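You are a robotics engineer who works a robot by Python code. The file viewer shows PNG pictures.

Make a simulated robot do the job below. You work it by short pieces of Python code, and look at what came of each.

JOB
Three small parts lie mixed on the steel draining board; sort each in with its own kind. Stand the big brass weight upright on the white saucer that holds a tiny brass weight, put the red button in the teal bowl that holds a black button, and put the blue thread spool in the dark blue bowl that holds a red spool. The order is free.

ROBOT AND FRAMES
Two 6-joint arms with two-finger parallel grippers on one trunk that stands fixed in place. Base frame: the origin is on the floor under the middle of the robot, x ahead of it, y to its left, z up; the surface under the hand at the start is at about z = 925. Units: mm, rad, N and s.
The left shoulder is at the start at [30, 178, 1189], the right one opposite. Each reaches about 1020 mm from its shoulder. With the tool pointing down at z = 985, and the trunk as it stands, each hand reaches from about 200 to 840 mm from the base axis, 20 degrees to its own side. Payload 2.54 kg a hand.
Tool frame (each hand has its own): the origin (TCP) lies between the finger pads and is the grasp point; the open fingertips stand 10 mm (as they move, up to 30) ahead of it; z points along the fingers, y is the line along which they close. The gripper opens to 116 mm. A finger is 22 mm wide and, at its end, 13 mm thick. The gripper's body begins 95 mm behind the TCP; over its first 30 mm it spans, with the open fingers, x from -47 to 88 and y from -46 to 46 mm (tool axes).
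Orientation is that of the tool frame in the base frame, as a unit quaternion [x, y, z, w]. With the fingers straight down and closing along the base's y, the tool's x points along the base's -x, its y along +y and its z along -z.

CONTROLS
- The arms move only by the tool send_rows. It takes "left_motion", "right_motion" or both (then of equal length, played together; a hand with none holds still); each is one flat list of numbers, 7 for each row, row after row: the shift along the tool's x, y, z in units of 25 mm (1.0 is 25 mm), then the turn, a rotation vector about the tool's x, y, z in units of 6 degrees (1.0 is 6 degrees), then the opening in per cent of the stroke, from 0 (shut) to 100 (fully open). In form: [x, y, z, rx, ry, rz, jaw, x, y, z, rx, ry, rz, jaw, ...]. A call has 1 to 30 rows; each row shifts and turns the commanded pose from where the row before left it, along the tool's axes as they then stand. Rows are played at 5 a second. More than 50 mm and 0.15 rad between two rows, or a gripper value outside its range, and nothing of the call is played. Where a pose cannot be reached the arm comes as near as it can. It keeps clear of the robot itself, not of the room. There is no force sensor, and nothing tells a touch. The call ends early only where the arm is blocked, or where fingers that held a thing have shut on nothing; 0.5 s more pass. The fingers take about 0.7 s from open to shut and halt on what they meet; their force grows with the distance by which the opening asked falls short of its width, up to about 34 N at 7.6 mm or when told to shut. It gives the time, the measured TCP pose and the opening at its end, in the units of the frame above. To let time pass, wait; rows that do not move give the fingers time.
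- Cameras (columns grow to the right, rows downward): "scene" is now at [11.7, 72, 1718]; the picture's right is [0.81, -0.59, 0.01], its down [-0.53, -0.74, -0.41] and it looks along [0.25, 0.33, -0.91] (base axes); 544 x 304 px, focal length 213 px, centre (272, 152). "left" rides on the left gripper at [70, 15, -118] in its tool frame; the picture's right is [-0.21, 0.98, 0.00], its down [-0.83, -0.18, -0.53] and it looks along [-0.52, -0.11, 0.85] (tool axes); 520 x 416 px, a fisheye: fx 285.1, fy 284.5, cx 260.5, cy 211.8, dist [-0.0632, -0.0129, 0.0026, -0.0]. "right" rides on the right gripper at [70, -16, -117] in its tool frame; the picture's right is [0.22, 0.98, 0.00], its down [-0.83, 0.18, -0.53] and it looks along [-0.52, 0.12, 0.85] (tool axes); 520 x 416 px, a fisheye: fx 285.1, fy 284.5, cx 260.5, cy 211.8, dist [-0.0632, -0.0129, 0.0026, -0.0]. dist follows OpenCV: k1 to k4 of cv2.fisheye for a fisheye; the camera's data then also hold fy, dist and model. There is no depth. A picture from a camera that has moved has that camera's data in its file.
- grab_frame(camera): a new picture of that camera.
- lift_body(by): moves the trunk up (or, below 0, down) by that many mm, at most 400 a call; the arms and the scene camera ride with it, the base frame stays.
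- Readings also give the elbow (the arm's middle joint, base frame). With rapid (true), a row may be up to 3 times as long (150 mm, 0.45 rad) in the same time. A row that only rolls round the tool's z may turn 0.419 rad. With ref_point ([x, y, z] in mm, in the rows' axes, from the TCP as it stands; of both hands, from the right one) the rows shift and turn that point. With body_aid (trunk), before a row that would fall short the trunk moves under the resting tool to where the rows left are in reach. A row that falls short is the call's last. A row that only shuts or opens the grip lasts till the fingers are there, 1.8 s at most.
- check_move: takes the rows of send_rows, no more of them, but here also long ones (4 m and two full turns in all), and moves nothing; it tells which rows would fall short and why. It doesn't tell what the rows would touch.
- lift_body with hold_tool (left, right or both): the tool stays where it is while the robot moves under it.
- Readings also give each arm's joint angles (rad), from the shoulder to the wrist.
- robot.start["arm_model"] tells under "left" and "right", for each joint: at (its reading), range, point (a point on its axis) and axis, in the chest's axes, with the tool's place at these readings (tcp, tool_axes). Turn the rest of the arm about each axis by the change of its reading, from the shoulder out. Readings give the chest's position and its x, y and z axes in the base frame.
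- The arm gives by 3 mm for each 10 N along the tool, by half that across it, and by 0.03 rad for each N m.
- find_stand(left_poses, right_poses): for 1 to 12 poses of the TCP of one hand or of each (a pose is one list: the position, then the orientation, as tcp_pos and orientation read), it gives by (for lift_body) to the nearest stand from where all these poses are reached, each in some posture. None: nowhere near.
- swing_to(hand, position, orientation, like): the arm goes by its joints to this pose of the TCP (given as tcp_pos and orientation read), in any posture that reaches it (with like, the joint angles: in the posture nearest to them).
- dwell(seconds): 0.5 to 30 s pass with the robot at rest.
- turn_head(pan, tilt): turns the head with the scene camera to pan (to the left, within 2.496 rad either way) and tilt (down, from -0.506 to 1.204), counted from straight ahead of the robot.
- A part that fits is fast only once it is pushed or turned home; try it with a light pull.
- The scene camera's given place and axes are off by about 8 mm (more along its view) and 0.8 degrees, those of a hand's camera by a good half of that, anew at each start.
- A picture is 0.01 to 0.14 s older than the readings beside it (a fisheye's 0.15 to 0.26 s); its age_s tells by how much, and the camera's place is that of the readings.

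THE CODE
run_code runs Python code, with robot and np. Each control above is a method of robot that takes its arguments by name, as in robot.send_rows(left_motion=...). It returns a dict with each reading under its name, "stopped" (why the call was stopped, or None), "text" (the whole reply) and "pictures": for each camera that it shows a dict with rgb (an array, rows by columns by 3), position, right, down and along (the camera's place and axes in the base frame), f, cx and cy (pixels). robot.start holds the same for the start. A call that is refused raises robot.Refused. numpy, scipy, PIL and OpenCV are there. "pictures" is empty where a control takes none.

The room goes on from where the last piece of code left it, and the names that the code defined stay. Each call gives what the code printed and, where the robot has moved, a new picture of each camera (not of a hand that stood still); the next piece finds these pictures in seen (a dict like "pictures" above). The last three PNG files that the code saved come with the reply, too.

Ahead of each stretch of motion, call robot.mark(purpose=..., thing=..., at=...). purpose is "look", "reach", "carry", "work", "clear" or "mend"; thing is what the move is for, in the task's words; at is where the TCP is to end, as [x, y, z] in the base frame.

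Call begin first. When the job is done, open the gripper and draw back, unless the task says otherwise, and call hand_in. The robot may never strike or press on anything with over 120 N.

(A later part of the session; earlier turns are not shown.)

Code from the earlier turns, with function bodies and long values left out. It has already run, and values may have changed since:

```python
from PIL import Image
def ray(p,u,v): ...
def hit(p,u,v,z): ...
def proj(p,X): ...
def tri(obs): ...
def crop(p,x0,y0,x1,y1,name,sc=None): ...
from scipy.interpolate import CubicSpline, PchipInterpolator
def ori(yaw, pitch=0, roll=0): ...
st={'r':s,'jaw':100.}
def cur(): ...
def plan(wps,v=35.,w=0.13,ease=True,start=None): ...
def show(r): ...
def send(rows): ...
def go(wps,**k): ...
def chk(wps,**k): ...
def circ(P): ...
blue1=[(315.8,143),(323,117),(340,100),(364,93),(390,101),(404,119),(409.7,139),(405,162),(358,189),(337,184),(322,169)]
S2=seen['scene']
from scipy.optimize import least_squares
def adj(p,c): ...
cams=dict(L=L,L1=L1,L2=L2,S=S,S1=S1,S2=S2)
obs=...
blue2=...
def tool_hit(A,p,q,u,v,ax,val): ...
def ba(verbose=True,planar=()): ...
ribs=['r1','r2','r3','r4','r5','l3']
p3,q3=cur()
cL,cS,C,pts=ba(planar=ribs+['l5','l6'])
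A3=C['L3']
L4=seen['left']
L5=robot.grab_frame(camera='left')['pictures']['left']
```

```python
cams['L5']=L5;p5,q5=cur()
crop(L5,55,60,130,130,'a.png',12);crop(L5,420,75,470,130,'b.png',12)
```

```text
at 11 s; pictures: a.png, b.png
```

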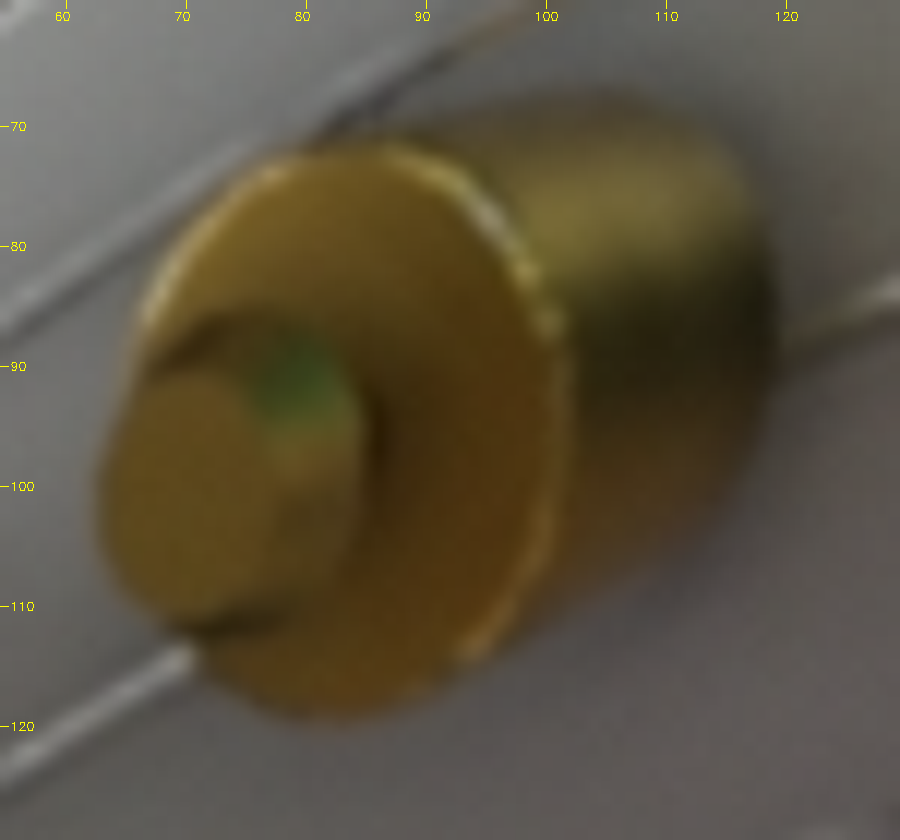

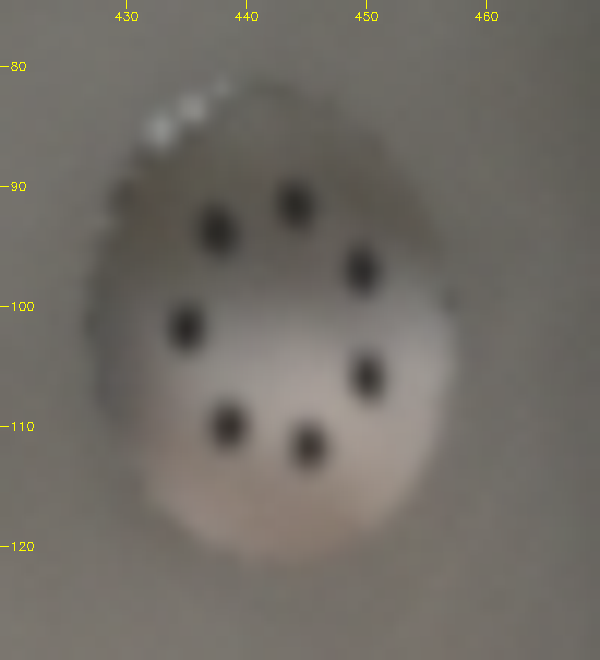

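```python
obs['knob']['L5']=(70.3,101);obs['shoulder']['L5']=(83.3,95.7);obs['drain']['L5']=(442.9,101.7);obs['l3']['L5']=(334.5,121)
obs['l2']=dict(L1=(374.5,71),L5=(327,78.5))
obs['button']=dict(L2=(294,144.4),L4=(313.4,158.6),S=(196.2,111.7))
cL,cS,C,pts=ba(planar=ribs+['l5','l6','l2'])
blue5=[(176.7,175),(184,146),(204,122),(231,106),(262,100.7),(296,107),(322,122),(339,146),(346.5,174),(341,203),(285,250),(262,252.7),(235,249),(180,198)]
for z in (948,952,956): print(z,circ([hit(C['L1'],u,v,z) for u,v in blue1]),circ([hit(C['L2'],u,v,z) for u,v in blue2]),circ([hit(C['L5'],u,v,z) for u,v in blue5]))
print(circ([hit(C['L2'],u,v,900) for u,v in [(176,62),(183,79),(195,88),(228,23),(247,40)]]))
print('spool in tool',tool_hit(C['L5'],p5,q5,253,200.5,2,8),tool_hit(C['L5'],p5,q5,254.3,163.5,2,55))
```

```text
cost 39.35270249848086 left [-0.56, -0.19, 0.55, 3.49, -1.62, -0.78] [0.18, 0.15, 0.14, 0.58, 0.67, 1.05] scene [-0.2, 0.34, 0.8, 7.05, 4.7, -3.91]
knob [250.4 510.7 945.3] [0.9 0.7 1.7] [0.7, 0.3, 0.5, 0.4]
shoulder [250.8 510.7 924.6] [0.9 0.8 1.9] [0.3, 0.4, 0.6, 0.2, 0.6]
redtop [120.4 633.2 945.4] [0.6 0.7 1.7] [0.6, 0.1, 0.5, 0.1]
bluetop [118.9 726.  941.3] [0.9 2.4 4.3] [0.5, 0.1, 0.2, 0.3]
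button [ 79.8 728.6 898.8] [0.8 2.6 6. ] [0.2, 0.1, 0.4]
drain [-182.1  632.3  741.2] [2.5 1.2 3.6] [0.2, 0.6, 0.2, 0.2, 0.7]
corner [458.7 361.6 889.9] [2.8 1.3 4.2] [0.4, 0.3, 0.3]
edge [460.1 449.3 891.1] [3.  1.3 4.6] [0.3, 0.3]
tiny [603.7 512.7 935.9] [4.7 1.9 4.5] [0.3, 0.3, 0.1]
r0 [408.8 479.9 898.3] [2.4 1.3 4.3] [0.6, 0.6]
r1 [415.3 520.  893.4] [1.5 1.2 2.1] [0.4, 0.2, 0.3]
r2 [415.8 560.5 893.1] [1.5 1.2 2.1] [0.3, 0.7, 0.6]
r3 [415.8 601.4 893.2] [1.6 1.3 2. ] [0.1, 0.1]
r4 [415.9 641.7 893.4] [1.6 1.4 2. ] [0.3, 0.3, 0.0]
r5 [415.2 682.1 893.8] [1.7 1.5 2. ] [0.2, 0.2]
l3 [ 49.9 600.6 893.5] [0.7 0.8 1.9] [0.7, 0.3, 0.4]
l6 [ 49.1 721.9 893.2] [0.9 1.2 2.1] [0.7, 0.5]
l5 [ 49.4 681.5 893.6] [0.8 1.  2.1] [2.3, 0.8]
l2 [ 50.6 561.1 893.6] [0.8 0.8 2.1] [0.3, 0.2]
948 (array([120.1, 623.6]), np.float64(63.3), 0.78) (array([121.2, 620.6]), np.float64(63.9), 0.35) (array([120.9, 622.9]), np.float64(63.6), 0.27)
952 (array([120.8, 621.6]), np.float64(62.5), 0.77) (array([120.4, 620.8]), np.float64(62.7), 0.35) (array([120.4, 620.8]), np.float64(62.3), 0.27)
956 (array([121.4, 619.6]), np.float64(61.6), 0.76) (array([119.7, 621. ]), np.float64(61.5), 0.34) (array([120. , 618.7]), np.float64(60.9), 0.26)
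(array([124.4, 621.3]), np.float64(34.4), 0.35)
spool in tool [-1.  -0.2  8. ] [-0.7 -0.2 55. ]
at 11 s; pictures: none, as the robot has not moved
```

```python
robot.mark(purpose='carry',thing='blue thread spool',at=[121,600,956])
r=go([([120.8,598.5,975],ori(90),19),([121,600,956],ori(90),19)],v=12)
crop(robot.grab_frame(camera='left')['pictures']['left'],130,60,390,300,'b.png',4)
```

```text
t 12.5 stopped None tcp [121.1 599.3 963.2] ypr [90.2  0.2 -0.1] w 29.7 j [1.358, 0.485, 0.0, 2.653, 0.002, 1.564, 0.215] elbow [66.5, 338.2, 1503.3] chest [1.2, 12.7, 1189.5]
at 12 s; pictures: scene, left, b.png
```

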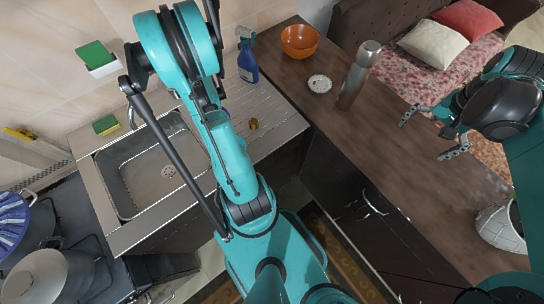

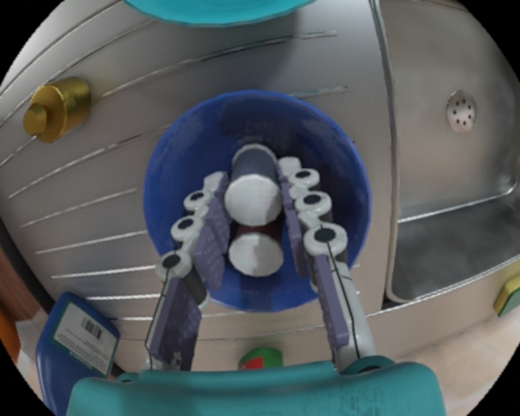

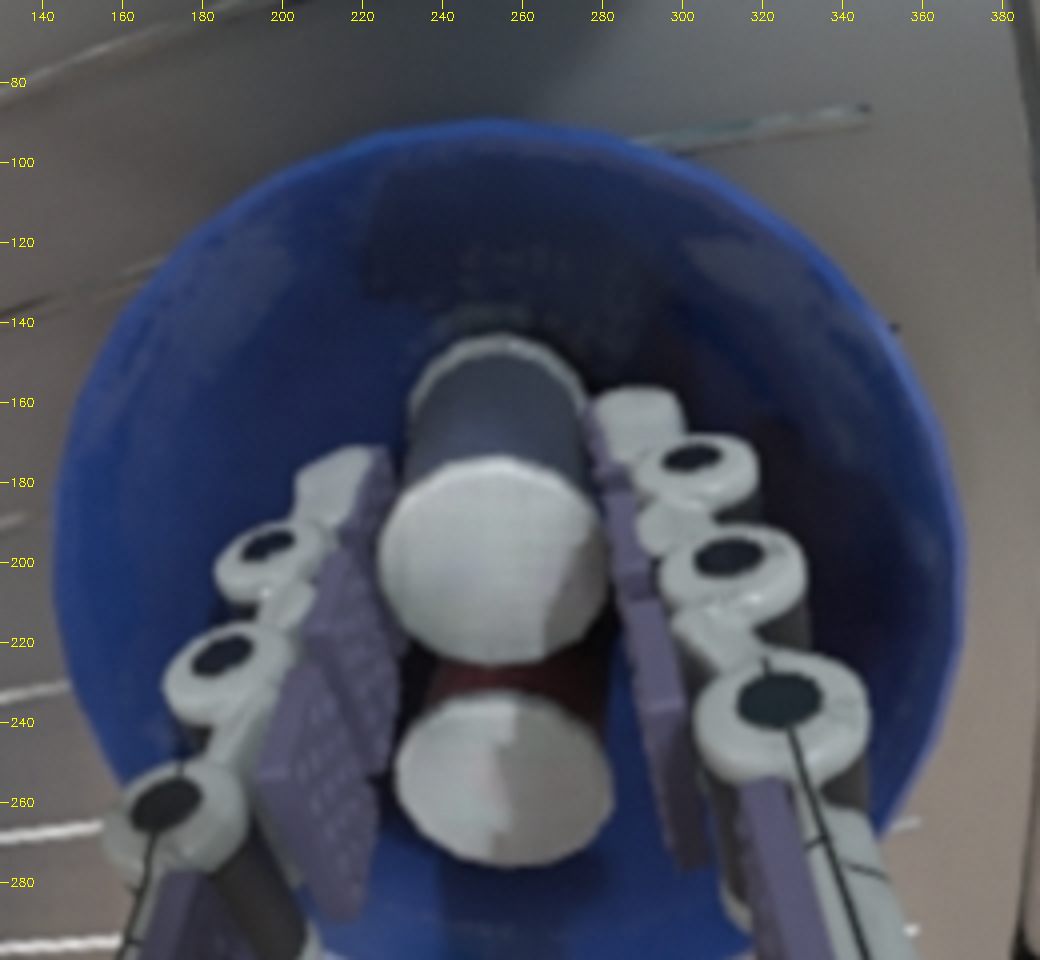

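```python
L6=robot.grab_frame(camera='left')['pictures']['left'];p6,q6=cur();A6=adj(L6,cL)
print(r['text'])
print('pred red',proj(A6,pts['redtop']),'seen 255.5,254.5',tri([(A6,255.5,255),(C['L2'],212.3,68.6),(C['L3'],199.5,24.5)]))
print('pred knob',proj(A6,pts['knob']),'l2',proj(A6,pts['l2']),'drain',proj(A6,pts['drain']))
blue6=[(142,195),(149,160),(172,123),(207,99),(252,89),(297,97),(335,123),(361,156),(371,194),(365,240),(352,266),(158,255),(146,228)]
for z in (948,952,956): print(z,circ([hit(A6,u,v,z) for u,v in blue6]))
for z in (941,945,949,953,957): print(z,'red dia',np.linalg.norm(hit(A6,228.3,253,z)-hit(A6,282.7,256,z)),'blue dia',np.linalg.norm(hit(A6,224,200,z)-hit(A6,282,200,z)))
a=L6['rgb'][80:320,130:390].astype(float);a=np.clip((a/150)**.65*255,0,255).astype(np.uint8);Image.fromarray(a).resize((1300,1200),Image.BICUBIC).save('b.png')
```

```text
t: 12.5
left_tcp_pos: [121.1, 599.3, 963.2]
left_orientation: [0.708, -0.706, 0.002, 0.001]
left_width: 29.7
left_joint angles: [1.358, 0.485, 0.0, 2.653, 0.002, 1.564, 0.215]
left_elbow: [66.5, 338.2, 1503.3]
right_tcp_pos: [510.3, 33.2, 1198.4]
right_orientation: [0.0, 1.0, 0.0, 0.0]
right_width: 116.1
right_joint angles: [-0.389, 0.293, 0.0, 1.829, 0.009, 1.566, 0.387]
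right_elbow: [124.8, -140.5, 1528.5]
left joints allow a turn about the tool's z of: [3.142, -2.793]
trunk travel left (down, up): [-237.0, 303.0]
chest position: [1.2, 12.7, 1189.5]
chest axes: [[1.0, -0.0001, -0.0015], [0.0, 0.9999, -0.0107], [0.0015, 0.0107, 0.9999]]
head pan, tilt: [0.941, 1.136]
pred red [267.1 238.1] seen 255.5,254.5 (array([121.6, 634. , 957.1]), [array([10.3, -2.9]), array([-3.7,  2.5]), array([-8.2,  0.2])])
pred knob [ 31.3 118.8] l2 [345.   85.9] drain [461.8 110.5]
948 (array([123. , 617.1]), np.float64(70.1), 2.15)
952 (array([122.4, 614.5]), np.float64(68.0), 2.08)
956 (array([121.7, 611.8]), np.float64(65.8), 2.02)
941 red dia 35.570453807894474 blue dia 33.02249939661086
945 red dia 34.549667276458266 blue dia 32.074833032822674
949 red dia 33.52888074502198 blue dia 31.127166669034533
953 red dia 32.50809421358571 blue dia 30.1795003052464
957 red dia 31.48730768214949 blue dia 29.23183394145821
at 12 s; pictures: b.png
```

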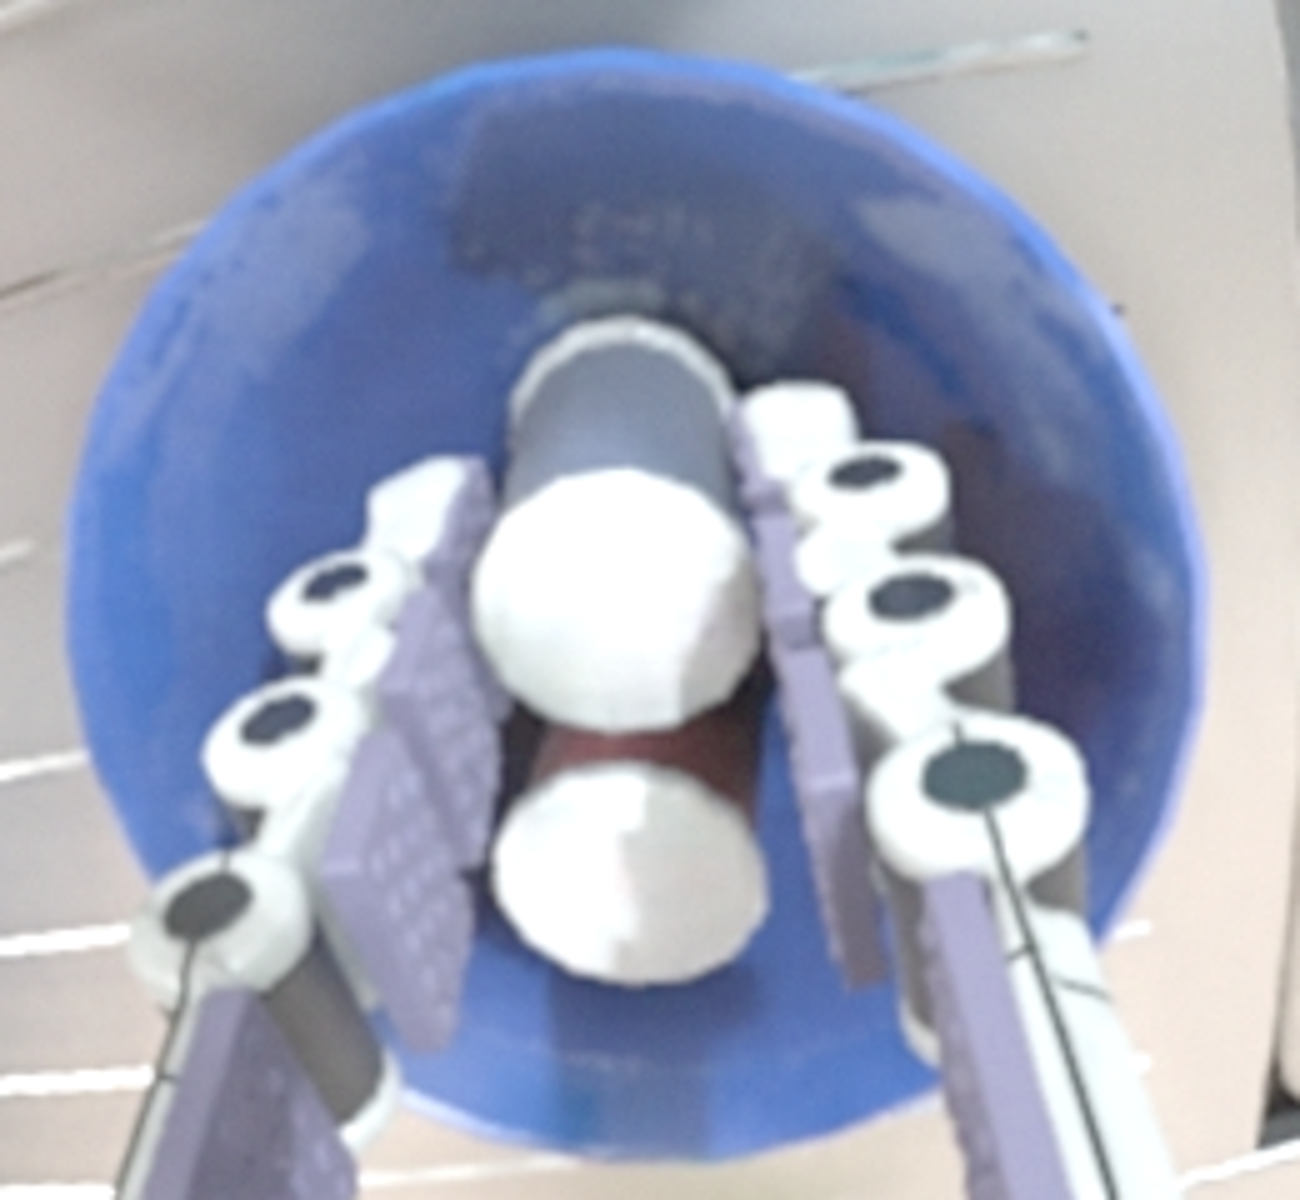

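```python
def fitcirc(A,uv,rad,c0,n0=(0,0)):
    W=np.array([ray(A,u,v) for u,v in uv]);o=np.array(A['position'])
    def f(x):
        n=np.array([x[3],x[4],1.]);n/=np.linalg.norm(n);t=((x[:3]-o)@n)/(W@n);return np.linalg.norm(o+W*t[:,None]-x[:3],axis=1)-rad
    so=least_squares(f,np.r_[c0,n0]);return so.x[:3],np.degrees(np.arctan(so.x[3:])),round(float(np.std(so.fun)),2)
b6=blue6+[(260,312.3),(230,309),(290,309),(316,299.5),(210,301)]
for n0 in [(0,0),(0,-.3),(0,.3)]: print(fitcirc(A6,b6,62.4,[120,620,952],n0))
print('before',fitcirc(C['L5'],blue5,62.4,[120,620,952]),fitcirc(C['L2'],blue2,62.4,[120,620,952]))
crop(L6,210,130,300,290,'a.png',8);crop(L6,10,60,110,160,'c.png',8)
Sx=robot.grab_frame(camera='scene')['pictures']['scene']
a=np.hstack([x['rgb'][85:135,190:240] for x in (S2,Sx)]);Image.fromarray(a).resize((1400,700),Image.BICUBIC).save('b.png')
```

```text
(array([123.5, 604.9, 959.2]), array([  2.9, -17.2]), 0.27)
(array([123.5, 604.9, 959.2]), array([  2.9, -17.2]), 0.27)
(array([123.5, 604.9, 959.2]), array([  2.9, -17.2]), 0.27)
before (array([120.3, 621.1, 951.1]), array([-0.7, -0.4]), 0.21) (array([121. , 620.5, 954.6]), array([ 3.2, -0.9]), 0.26)
at 12 s; pictures: a.png, c.png, b.png
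```

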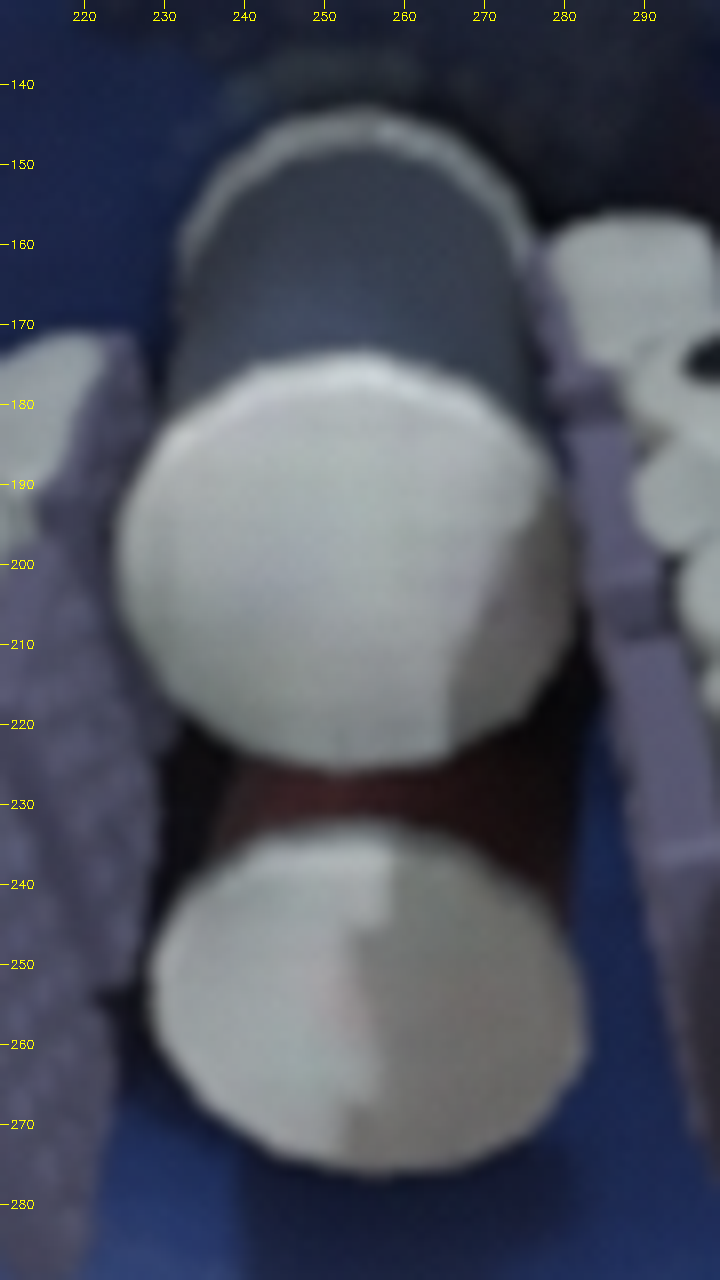

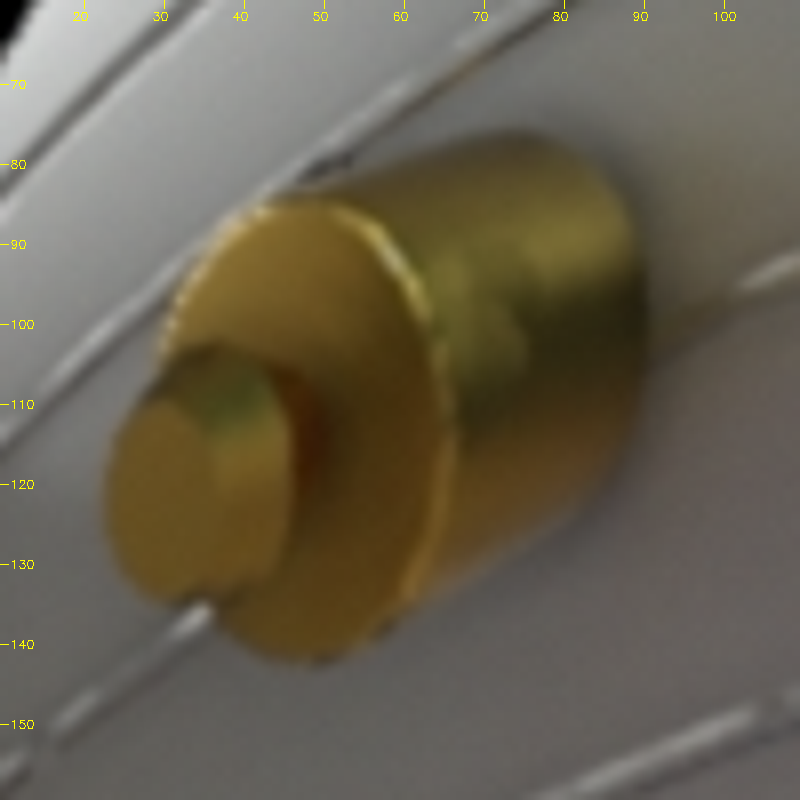

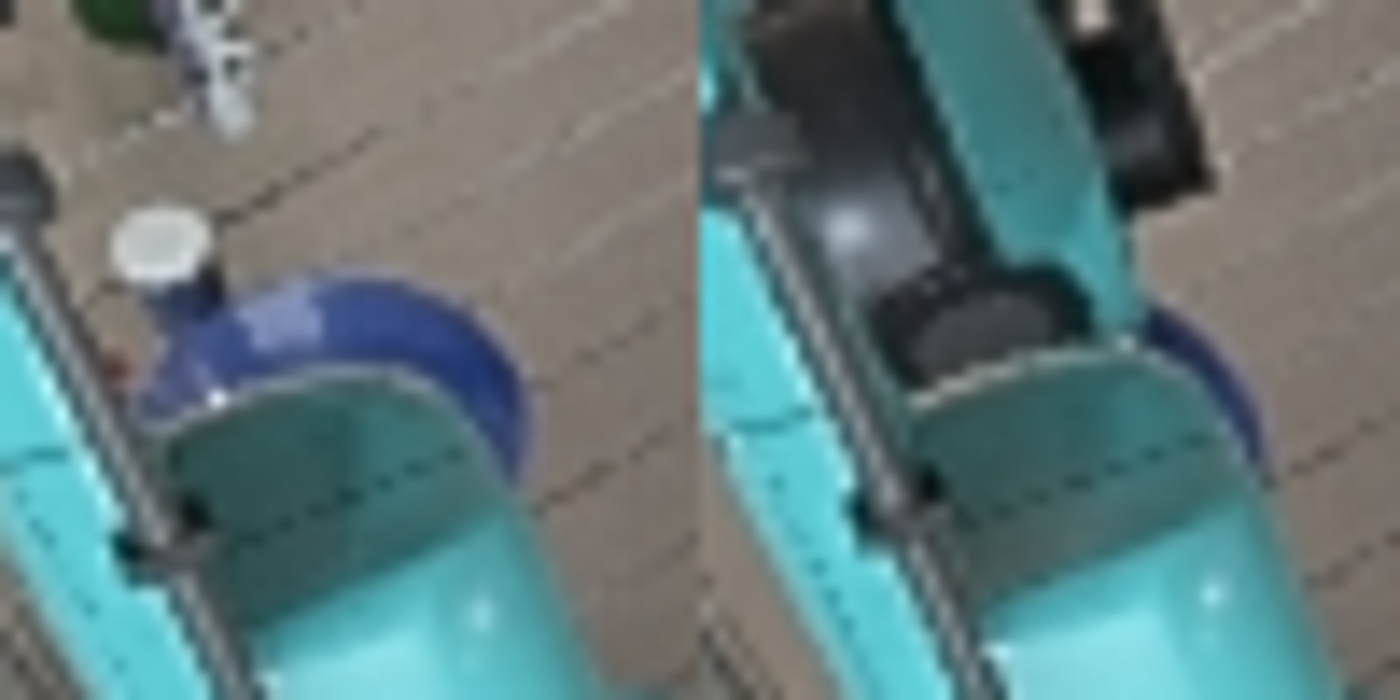

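```python
def nudge(d,n,jaw=None):
    p,q=cur();dd=q.inv().apply(np.array(d,float))/n/25
    J=np.linspace(st['jaw'],st['jaw'] if jaw is None else jaw,n+1)[1:]
    return send([float(x) for j in J for x in list(dd)+[0,0,0,j]])
robot.mark(purpose='mend',thing='blue thread spool',at=[121,602.5,965])
r=nudge([0,2.8,8],6)
L7=robot.grab_frame(camera='left')['pictures']['left']
crop(L7,130,70,390,320,'b.png',5)
```

```text
t 13.8 stopped None tcp [120.3 603.2 963.6] ypr [90.2 -0.1 -0.1] w 29.7 j [1.358, 0.48, 0.0, 2.642, 0.0, 1.559, 0.215] elbow [62.5, 336.4, 1501.9] chest [2.7, 13.9, 1190.5]
at 14 s; pictures: scene, left, b.png
```

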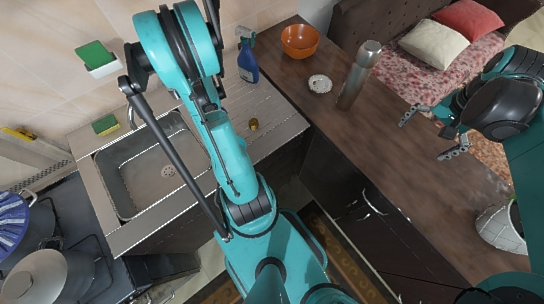

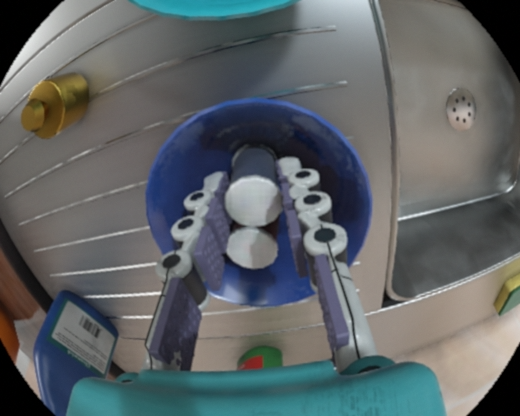

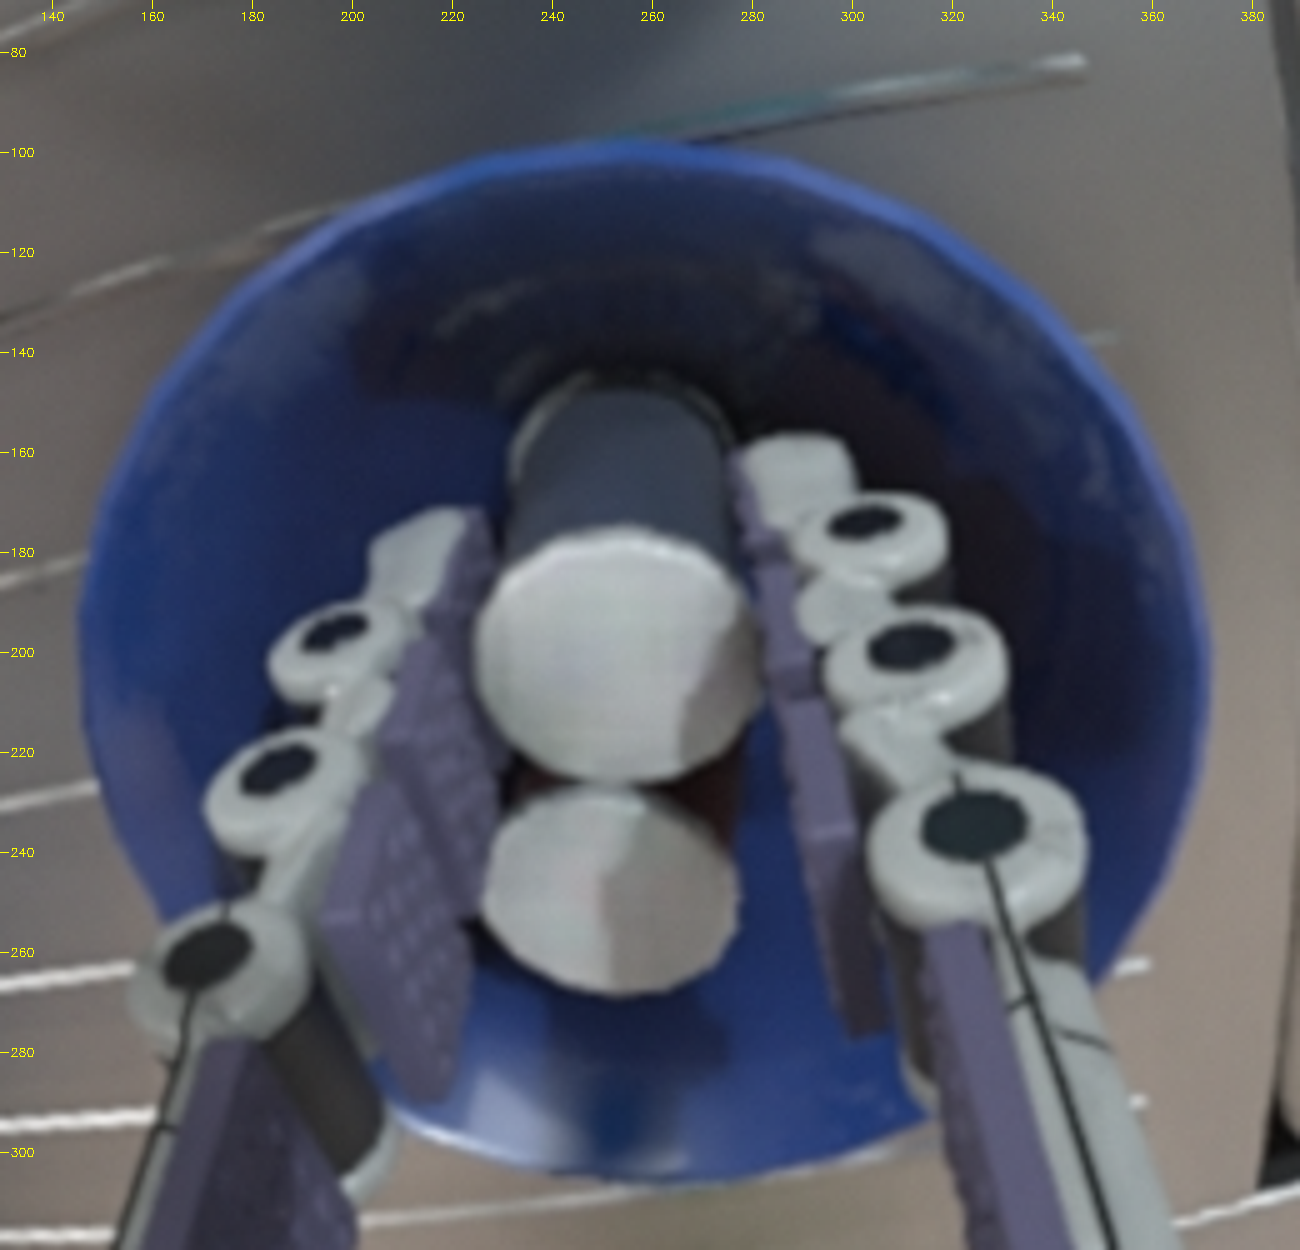

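```python
A7=adj(L7,cL)
b7=[(145,197),(153,160),(176,128),(212,105),(256,97),(296,103),(335,126),(362,160),(372,200),(366,236),(352,263),(160,251),(148,224),(262,306),(230,302),(290,304),(314,296),(210,294)]
print(fitcirc(A7,b7,62.4,[120,620,952]))
for z in (945,949,953,957): print(z,hit(A7,251.5,248,z),'red dia',np.linalg.norm(hit(A7,225.7,247,z)-hit(A7,277.6,249,z)))
```

```text
(array([122. , 613.6, 959.4]), array([ 2.3, -9.2]), 0.41)
945 [131.7 644.2 945. ] red dia 32.73477932345574
949 [130.8 641.  949. ] red dia 31.77896117398945
953 [129.9 637.7 953. ] red dia 30.823143024523166
957 [129.  634.5 957. ] red dia 29.867324875056863
at 14 s; pictures: none, as the robot has not moved
```

```python
def rimfit(A,c,nn,rad=62.4,name=None):
    im=A['rgb'].astype(np.float32);b=(im[...,2]-im[...,0])/(im.sum(2)/3+20)
    from scipy.ndimage import map_coordinates
    n=np.r_[np.tan(np.radians(nn)),1];n/=np.linalg.norm(n);e1=np.cross([0,1,0],n);e1/=np.linalg.norm(e1);e2=np.cross(n,e1)
    cc=proj(A,c);uv=[]
    for a in np.radians(np.arange(0,360,3)):
        u=proj(A,c+rad*(np.cos(a)*e1+np.sin(a)*e2));d=(u-cc)/np.linalg.norm(u-cc);t=np.arange(-5,5.01,.1)
        v=map_coordinates(im[...,2]-im[...,0],[u[1]+t*d[1],u[0]+t*d[0]],order=1)
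        if v[:35].max()>40 and v[-15:].mean()<12:
            th=(v[:40].max()+v[-15:].mean())/2;i=np.where(v>th)[0][-1];uv.append(u+t[i]*d)
    return fitcirc(A,uv,rad,c),len(uv)
print(rimfit(adj(L5,cL),np.array([120.3,621.1,951.1]),[-.7,-.4]))
print(rimfit(A6,np.array([123.5,604.9,959.2]),[2.9,-17.2]))
print(rimfit(A7,np.array([122,613.6,959.4]),[2.3,-9.2]))
g=robot.grab_frame(camera='left');print(g.get('t'),g.get('left_tcp_pos'));A7b=adj(g['pictures']['left'],cL)
print(rimfit(A7b,np.array([122,613.6,959.4]),[2.3,-9.2]))
print(L6['position'],L7['position'],proj(A7,pts['l2']),proj(A7,pts['l3']),proj(A7,pts['l6']),proj(A6,pts['l6']))
```

```text
((array([120.4, 620.5, 949.7]), array([-0.5, -0.1]), 0.19), 67)
((array([123.7, 605.2, 958.9]), array([  3.6, -16.4]), 0.18), 91)
((array([121.9, 614. , 959. ]), array([ 1.8, -8.9]), 0.29), 88)
None None
((array([121.9, 614. , 959. ]), array([ 1.8, -8.9]), 0.27), 87)
[ 104.7  530.3 1080.6] [ 104.7  533.7 1082.2] [342.8  80.2] [351.  133.2] [358.3 257.4] [359.1 261.8]
at 14 s; pictures: none, as the robot has not moved
```

```python
robot.mark(purpose='mend',thing='blue thread spool',at=[120,605.5,964.5])
r=nudge([-.5,2.5,1],4)
L8=robot.grab_frame(camera='left')['pictures']['left'];A8=adj(L8,cL)
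crop(L8,130,70,390,320,'b.png',5)
f_=(np.array([121,619,953.]),[0,-2])
for i in range(3): f_,n_=rimfit(A8,f_[0],f_[1])
print(f_,n_,proj(A8,pts['l2']),proj(A8,pts['l6']))
```

```text
t 14.9 stopped None tcp [120.5 604.4 965.7] ypr [90.2  0.  -0.2] w 29.7 j [1.36, 0.48, 0.0, 2.635, 0.0, 1.56, 0.213] elbow [62.5, 336.4, 1501.9] chest [2.8, 13.8, 1190.5]
(array([120.9, 621. , 953.7]), array([-0.3, -0.2]), 0.2) 76 [343.7  78.8] [359.4 256.5]
at 15 s; pictures: scene, b.png
```

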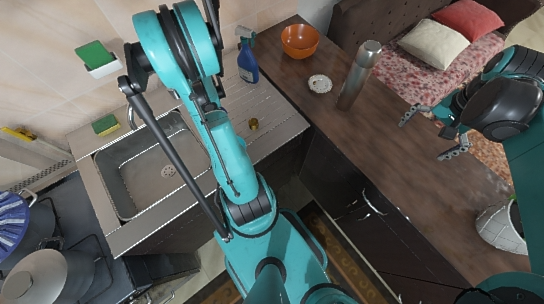

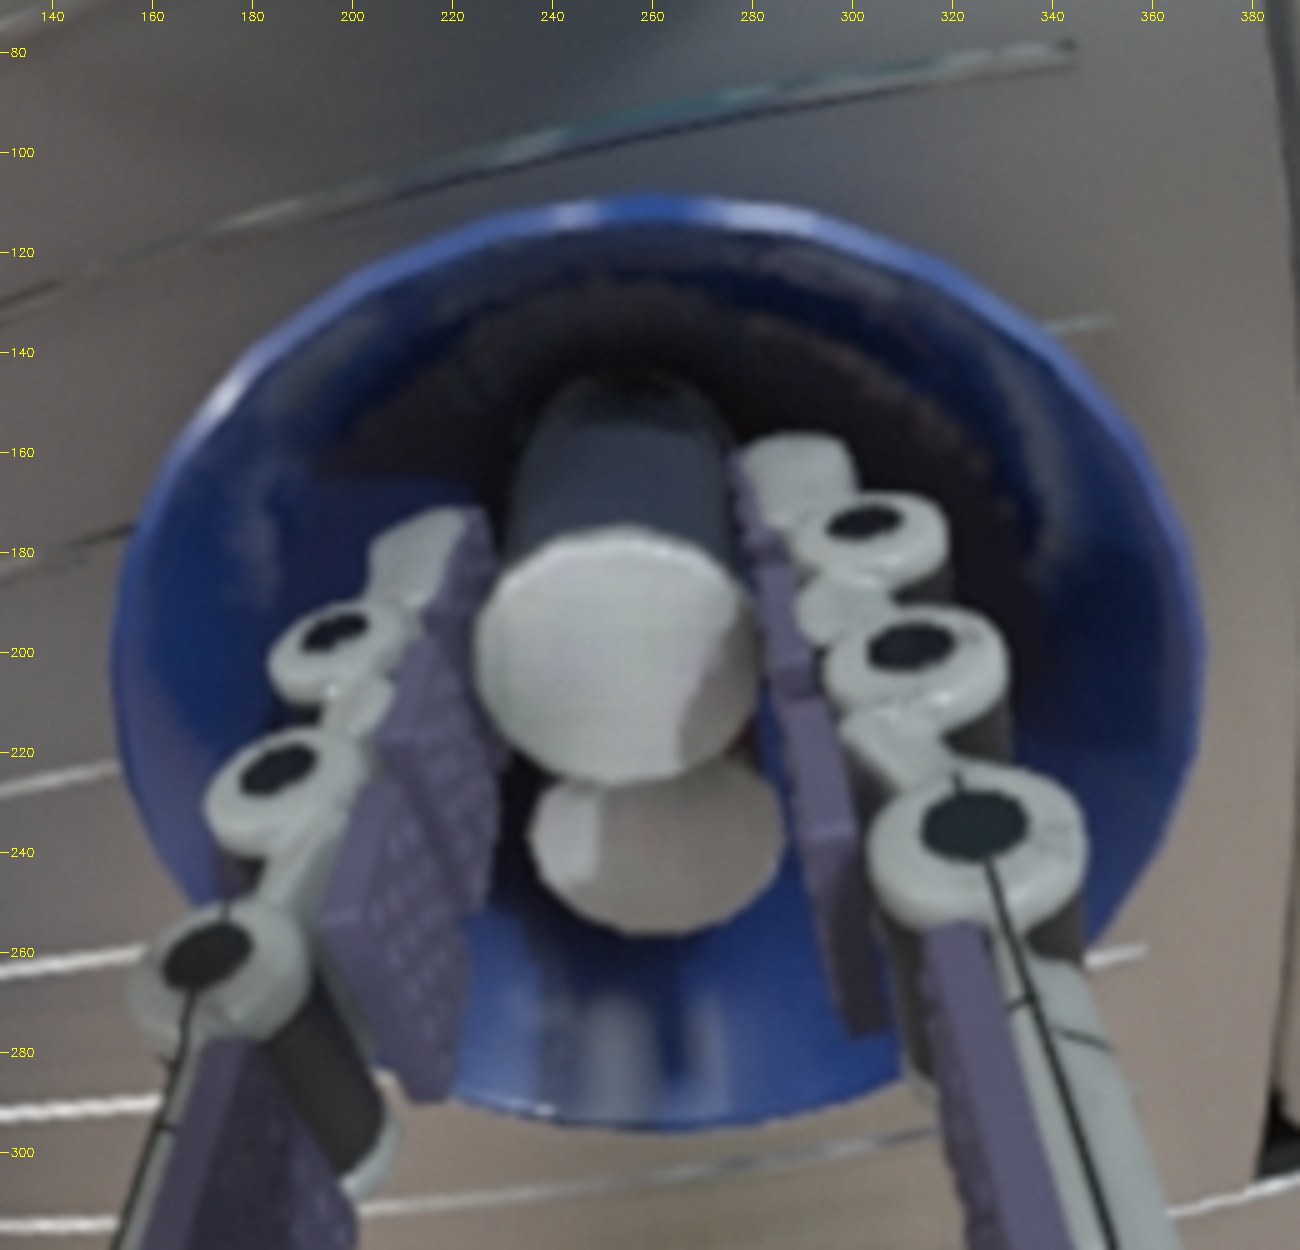

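```python
robot.mark(purpose='clear',thing='blue thread spool',at=[120.5,604.5,965])
r=nudge([0,0.3,-1],3,jaw=35)
L9=robot.grab_frame(camera='left')['pictures']['left'];A9=adj(L9,cL)
crop(L9,130,70,390,320,'b.png',5)
```

```text
t 16.1 stopped None tcp [120.5 606.9 963.2] ypr [90.1 -0.2 -0.2] w 40.5 j [1.363, 0.483, 0.0, 2.639, 0.002, 1.555, 0.211] elbow [63.7, 336.7, 1503.3] chest [2.8, 13.9, 1190.5]
at 16 s; pictures: scene, left, b.png
```

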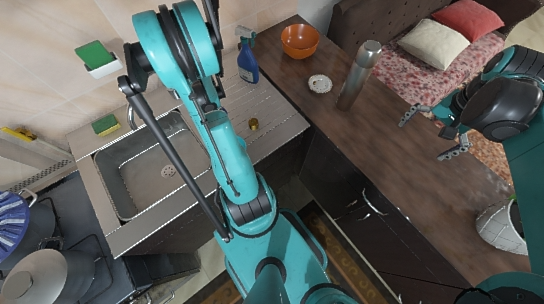

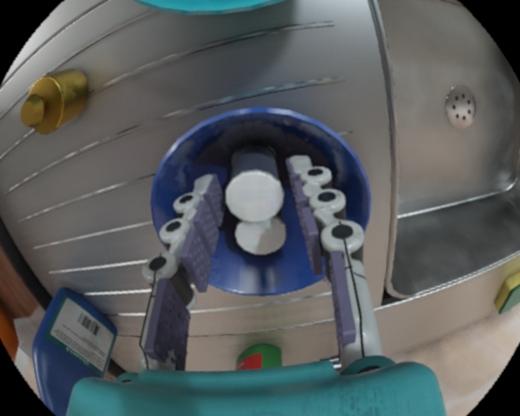

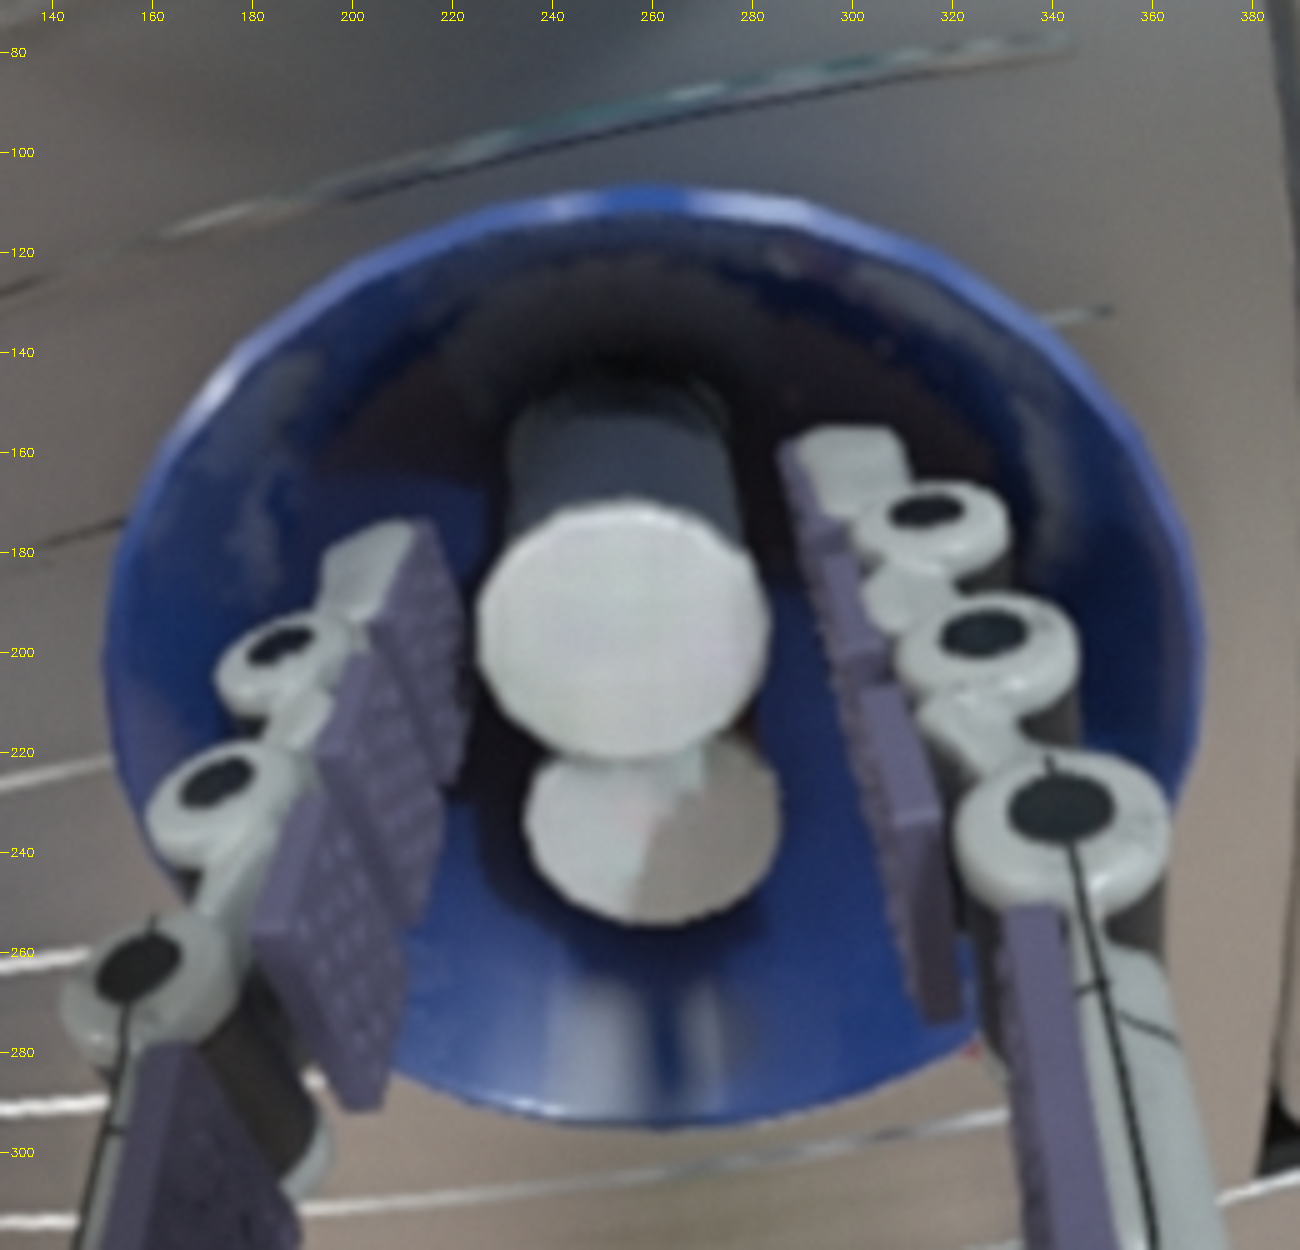

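```python
def dens(P,n=20):
    P=np.array(P,float);t=np.arange(len(P));return CubicSpline(t,P)(np.linspace(0,t[-1],n*len(P)))
sp_S=dens([(176,93),(170,84),(163,74),(155,71),(143,76),(134,90),(130,106),(131,122)])
for uv in [(400,355),(450,366),(490,350),(512,330)]:
    best=min(((sum(np.linalg.norm(e) for e in t[1]),t[0].tolist()) for t in (tri([(C['L2'],*uv),(C['S'],*w)]) for w in sp_S)))
    print(uv,round(best[0],1),np.array(best[1]))
```

```text
(400, 355) 0.0 [  34.5  861.  1066.1]
(450, 366) 0.1 [  10.4  820.  1108.1]
(490, 350) 0.4 [ -18.1  806.9 1116.6]
(512, 330) 0.6 [ -37.1  797.6 1115.5]
at 16 s; pictures: none, as the robot has not moved
```

```python
robot.mark(purpose='reach',thing='red button',at=[80,728.5,924])
wp=[([120.5,607,995],ori(90),35),([114,630,1014],ori(90),35),([88,706,1008],ori(90),36),([80,728,975],ori(90),36),([80,728.5,948],ori(90),36)]
r=go(wp,v=25)
L10=robot.grab_frame(camera='left')['pictures']['left'];A10=adj(L10,cL);p10,q10=cur()
crop(L10,180,120,340,240,'b.png',8)
```

```text
t 18.7 stopped None tcp [ 79.4 727.  947.7] ypr [90.   0.3  0. ] w 40.5 j [1.48, 0.714, 0.0, 2.463, -0.002, 1.564, 0.093] elbow [50.4, 410.1, 1458.3] chest [1.6, 16.0, 1188.8]
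at 19 s; pictures: scene, left, b.png
```

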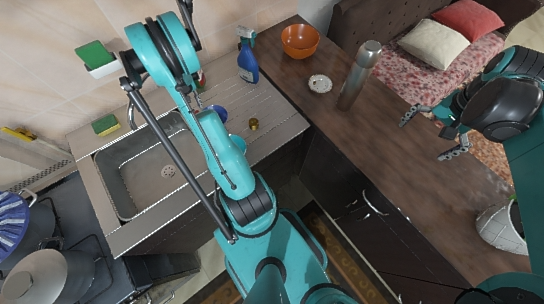

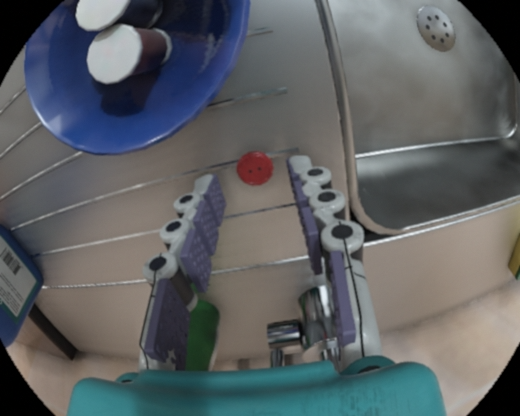

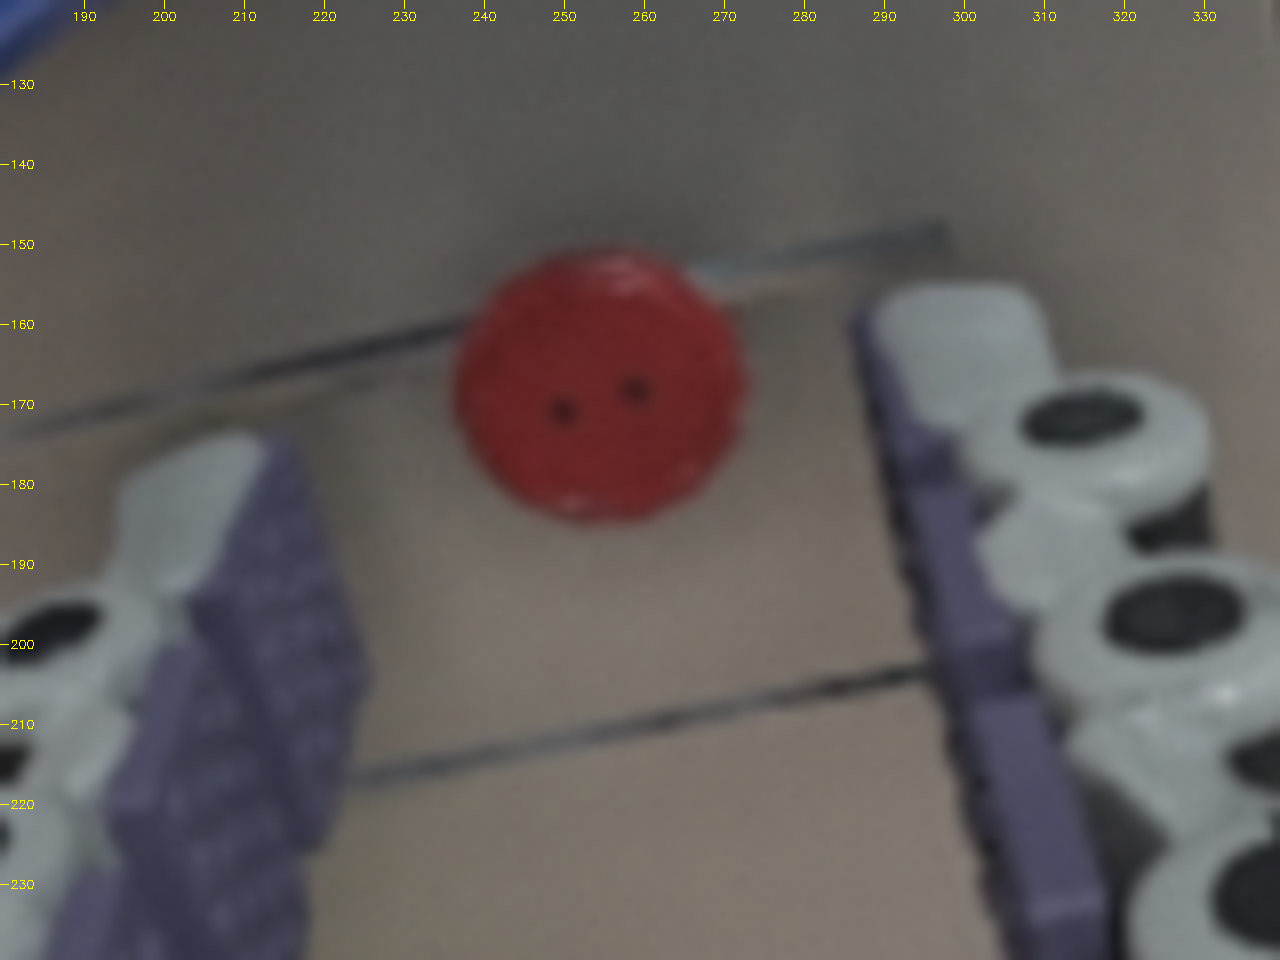

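```python
cams.update(L10=L10,L8=L8,L6=L6,L9=L9)
obs['button']['L10']=(254.4,169.6);obs['l6']['L10']=(298,148.5);obs['l6']['L8']=(358.5,259.5);obs['l6']['L6']=(359,265)
obs['l2'].update(L8=(344.5,79.5),L6=(346.7,86.5),L9=(344.5,77.5));obs['l3'].update(L8=(352,134),L9=(352.3,132));obs['knob']['L6']=(29.7,122);obs['shoulder']['L6']=(47.5,113.5)
cL,cS,C,pts=ba(planar=ribs+['l5','l6','l2'])
A10=adj(L10,cL)
print('pose corr',C['L10']['position']-A10['position'])
for z in (894,897,900): print(z,hit(A10,254.4,169.6,z),'dia',np.linalg.norm(hit(A10,235.7,169,z)-hit(A10,273,168,z)),np.linalg.norm(hit(C['L2'],281.8,143.5,z)-hit(C['L2'],306,143.5,z)))
for z in (27,30): print(z,[tool_hit(A10,p10,q10,u,v,2,z) for u,v in [(215.7,173.5),(226,203),(285.5,158.5)]])
```

```text
cost 55.57528713676531 left [-0.44, -0.2, 0.55, 3.62, -1.5, -1.69] [0.16, 0.14, 0.13, 0.57, 0.62, 1.02] scene [-0.18, 0.34, 0.77, 5.69, 3.63, -0.6]
knob [249.  510.9 948.6] [0.8 0.7 1.4] [0.7, 0.4, 0.3, 0.7, 0.3]
shoulder [249.5 511.1 927.5] [0.8 0.7 1.5] [0.1, 0.8, 0.8, 0.2, 0.6, 0.7]
redtop [120.1 632.6 947.6] [0.5 0.7 1.6] [0.7, 0.3, 0.4, 0.2]
bluetop [118.6 724.6 943.4] [0.9 2.2 4.1] [0.3, 0.1, 0.1, 0.2]
button [ 79.9 726.9 901.3] [0.6 1.4 3.2] [0.2, 0.2, 0.3, 0.2]
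drain [-180.4  631.3  745. ] [2.2 1.1 3.3] [0.2, 0.5, 0.2, 0.2, 0.4]
corner [455.9 362.7 893.1] [2.6 1.3 4. ] [0.4, 0.3, 0.2]
edge [457.1 449.8 894.6] [2.8 1.2 4.3] [0.3, 0.3]
tiny [599.9 512.7 938.6] [4.4 1.8 4.3] [0.3, 0.3, 0.1]
r0 [406.3 480.1 901.8] [2.2 1.2 4.1] [0.6, 0.6]
r1 [412.4 519.9 897.3] [1.3 1.1 1.7] [0.3, 0.2, 0.4]
r2 [412.9 560.1 897. ] [1.3 1.1 1.7] [0.2, 0.6, 0.7]
r3 [412.9 600.7 897.1] [1.4 1.2 1.7] [0.1, 0.2]
r4 [412.9 640.6 897.4] [1.3 1.2 1.7] [0.3, 0.3, 0.1]
r5 [412.2 680.7 897.7] [1.5 1.3 1.7] [0.1, 0.1]
l3 [ 50.2 600.  897.6] [0.6 0.7 1.5] [0.4, 0.1, 0.7, 0.2, 0.3]
l6 [ 50.1 719.8 898. ] [0.6 0.9 1.5] [1.0, 0.3, 0.1, 0.3, 0.3]
l5 [ 50.1 680.3 897.6] [0.7 0.9 1.8] [2.1, 0.8]
l2 [ 50.2 560.3 897.6] [0.6 0.7 1.8] [0.5, 0.8, 0.1, 0.7, 0.4]
pose corr [0.1 0.3 0.1]
894 [ 80.6 729.2 894. ] dia 24.645505800761498 24.018178850207814
897 [ 80.2 728.  897. ] dia 24.216985387763508 23.74627620292789
900 [ 79.9 726.7 900. ] dia 23.78846497476555 23.474373555647933
27 [array([ 11.8, -19.9,  27. ]), array([ -8.4, -19.6,  27. ]), array([11.8, 20.2, 27. ])]
30 [array([ 10.5, -20.7,  30. ]), array([-10. , -20.4,  30. ]), array([10.6, 20.2, 30. ])]
at 19 s; pictures: none, as the robot has not moved
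```

```python
robot.mark(purpose='reach',thing='red button',at=[80,727,926])
p,q=cur();rows=[]
for dz,j in [(7,34),(7,31),(4.5,29),(2,29),(1,29)]:
    rows+=list(q.inv().apply([0,0,-dz])/25)+[0,0,0,j]
r=send([float(x) for x in rows])
L11=robot.grab_frame(camera='left')['pictures']['left'];A11=adj(L11,cL);p11,q11=cur()
crop(L11,190,130,330,240,'b.png',9)
print(L11['position'],L10['position'])
```

```text
t 19.9 stopped None tcp [ 80.3 726.6 929.8] ypr [90.2  0.1 -0.1] w 33.5 j [1.482, 0.757, 0.0, 2.505, 0.0, 1.56, 0.091] elbow [49.6, 421.4, 1446.4] chest [1.8, 15.5, 1188.9]
[  65.4  657.9 1048.1] [  64.1  657.  1065.9]
at 20 s; pictures: scene, left, b.png
```

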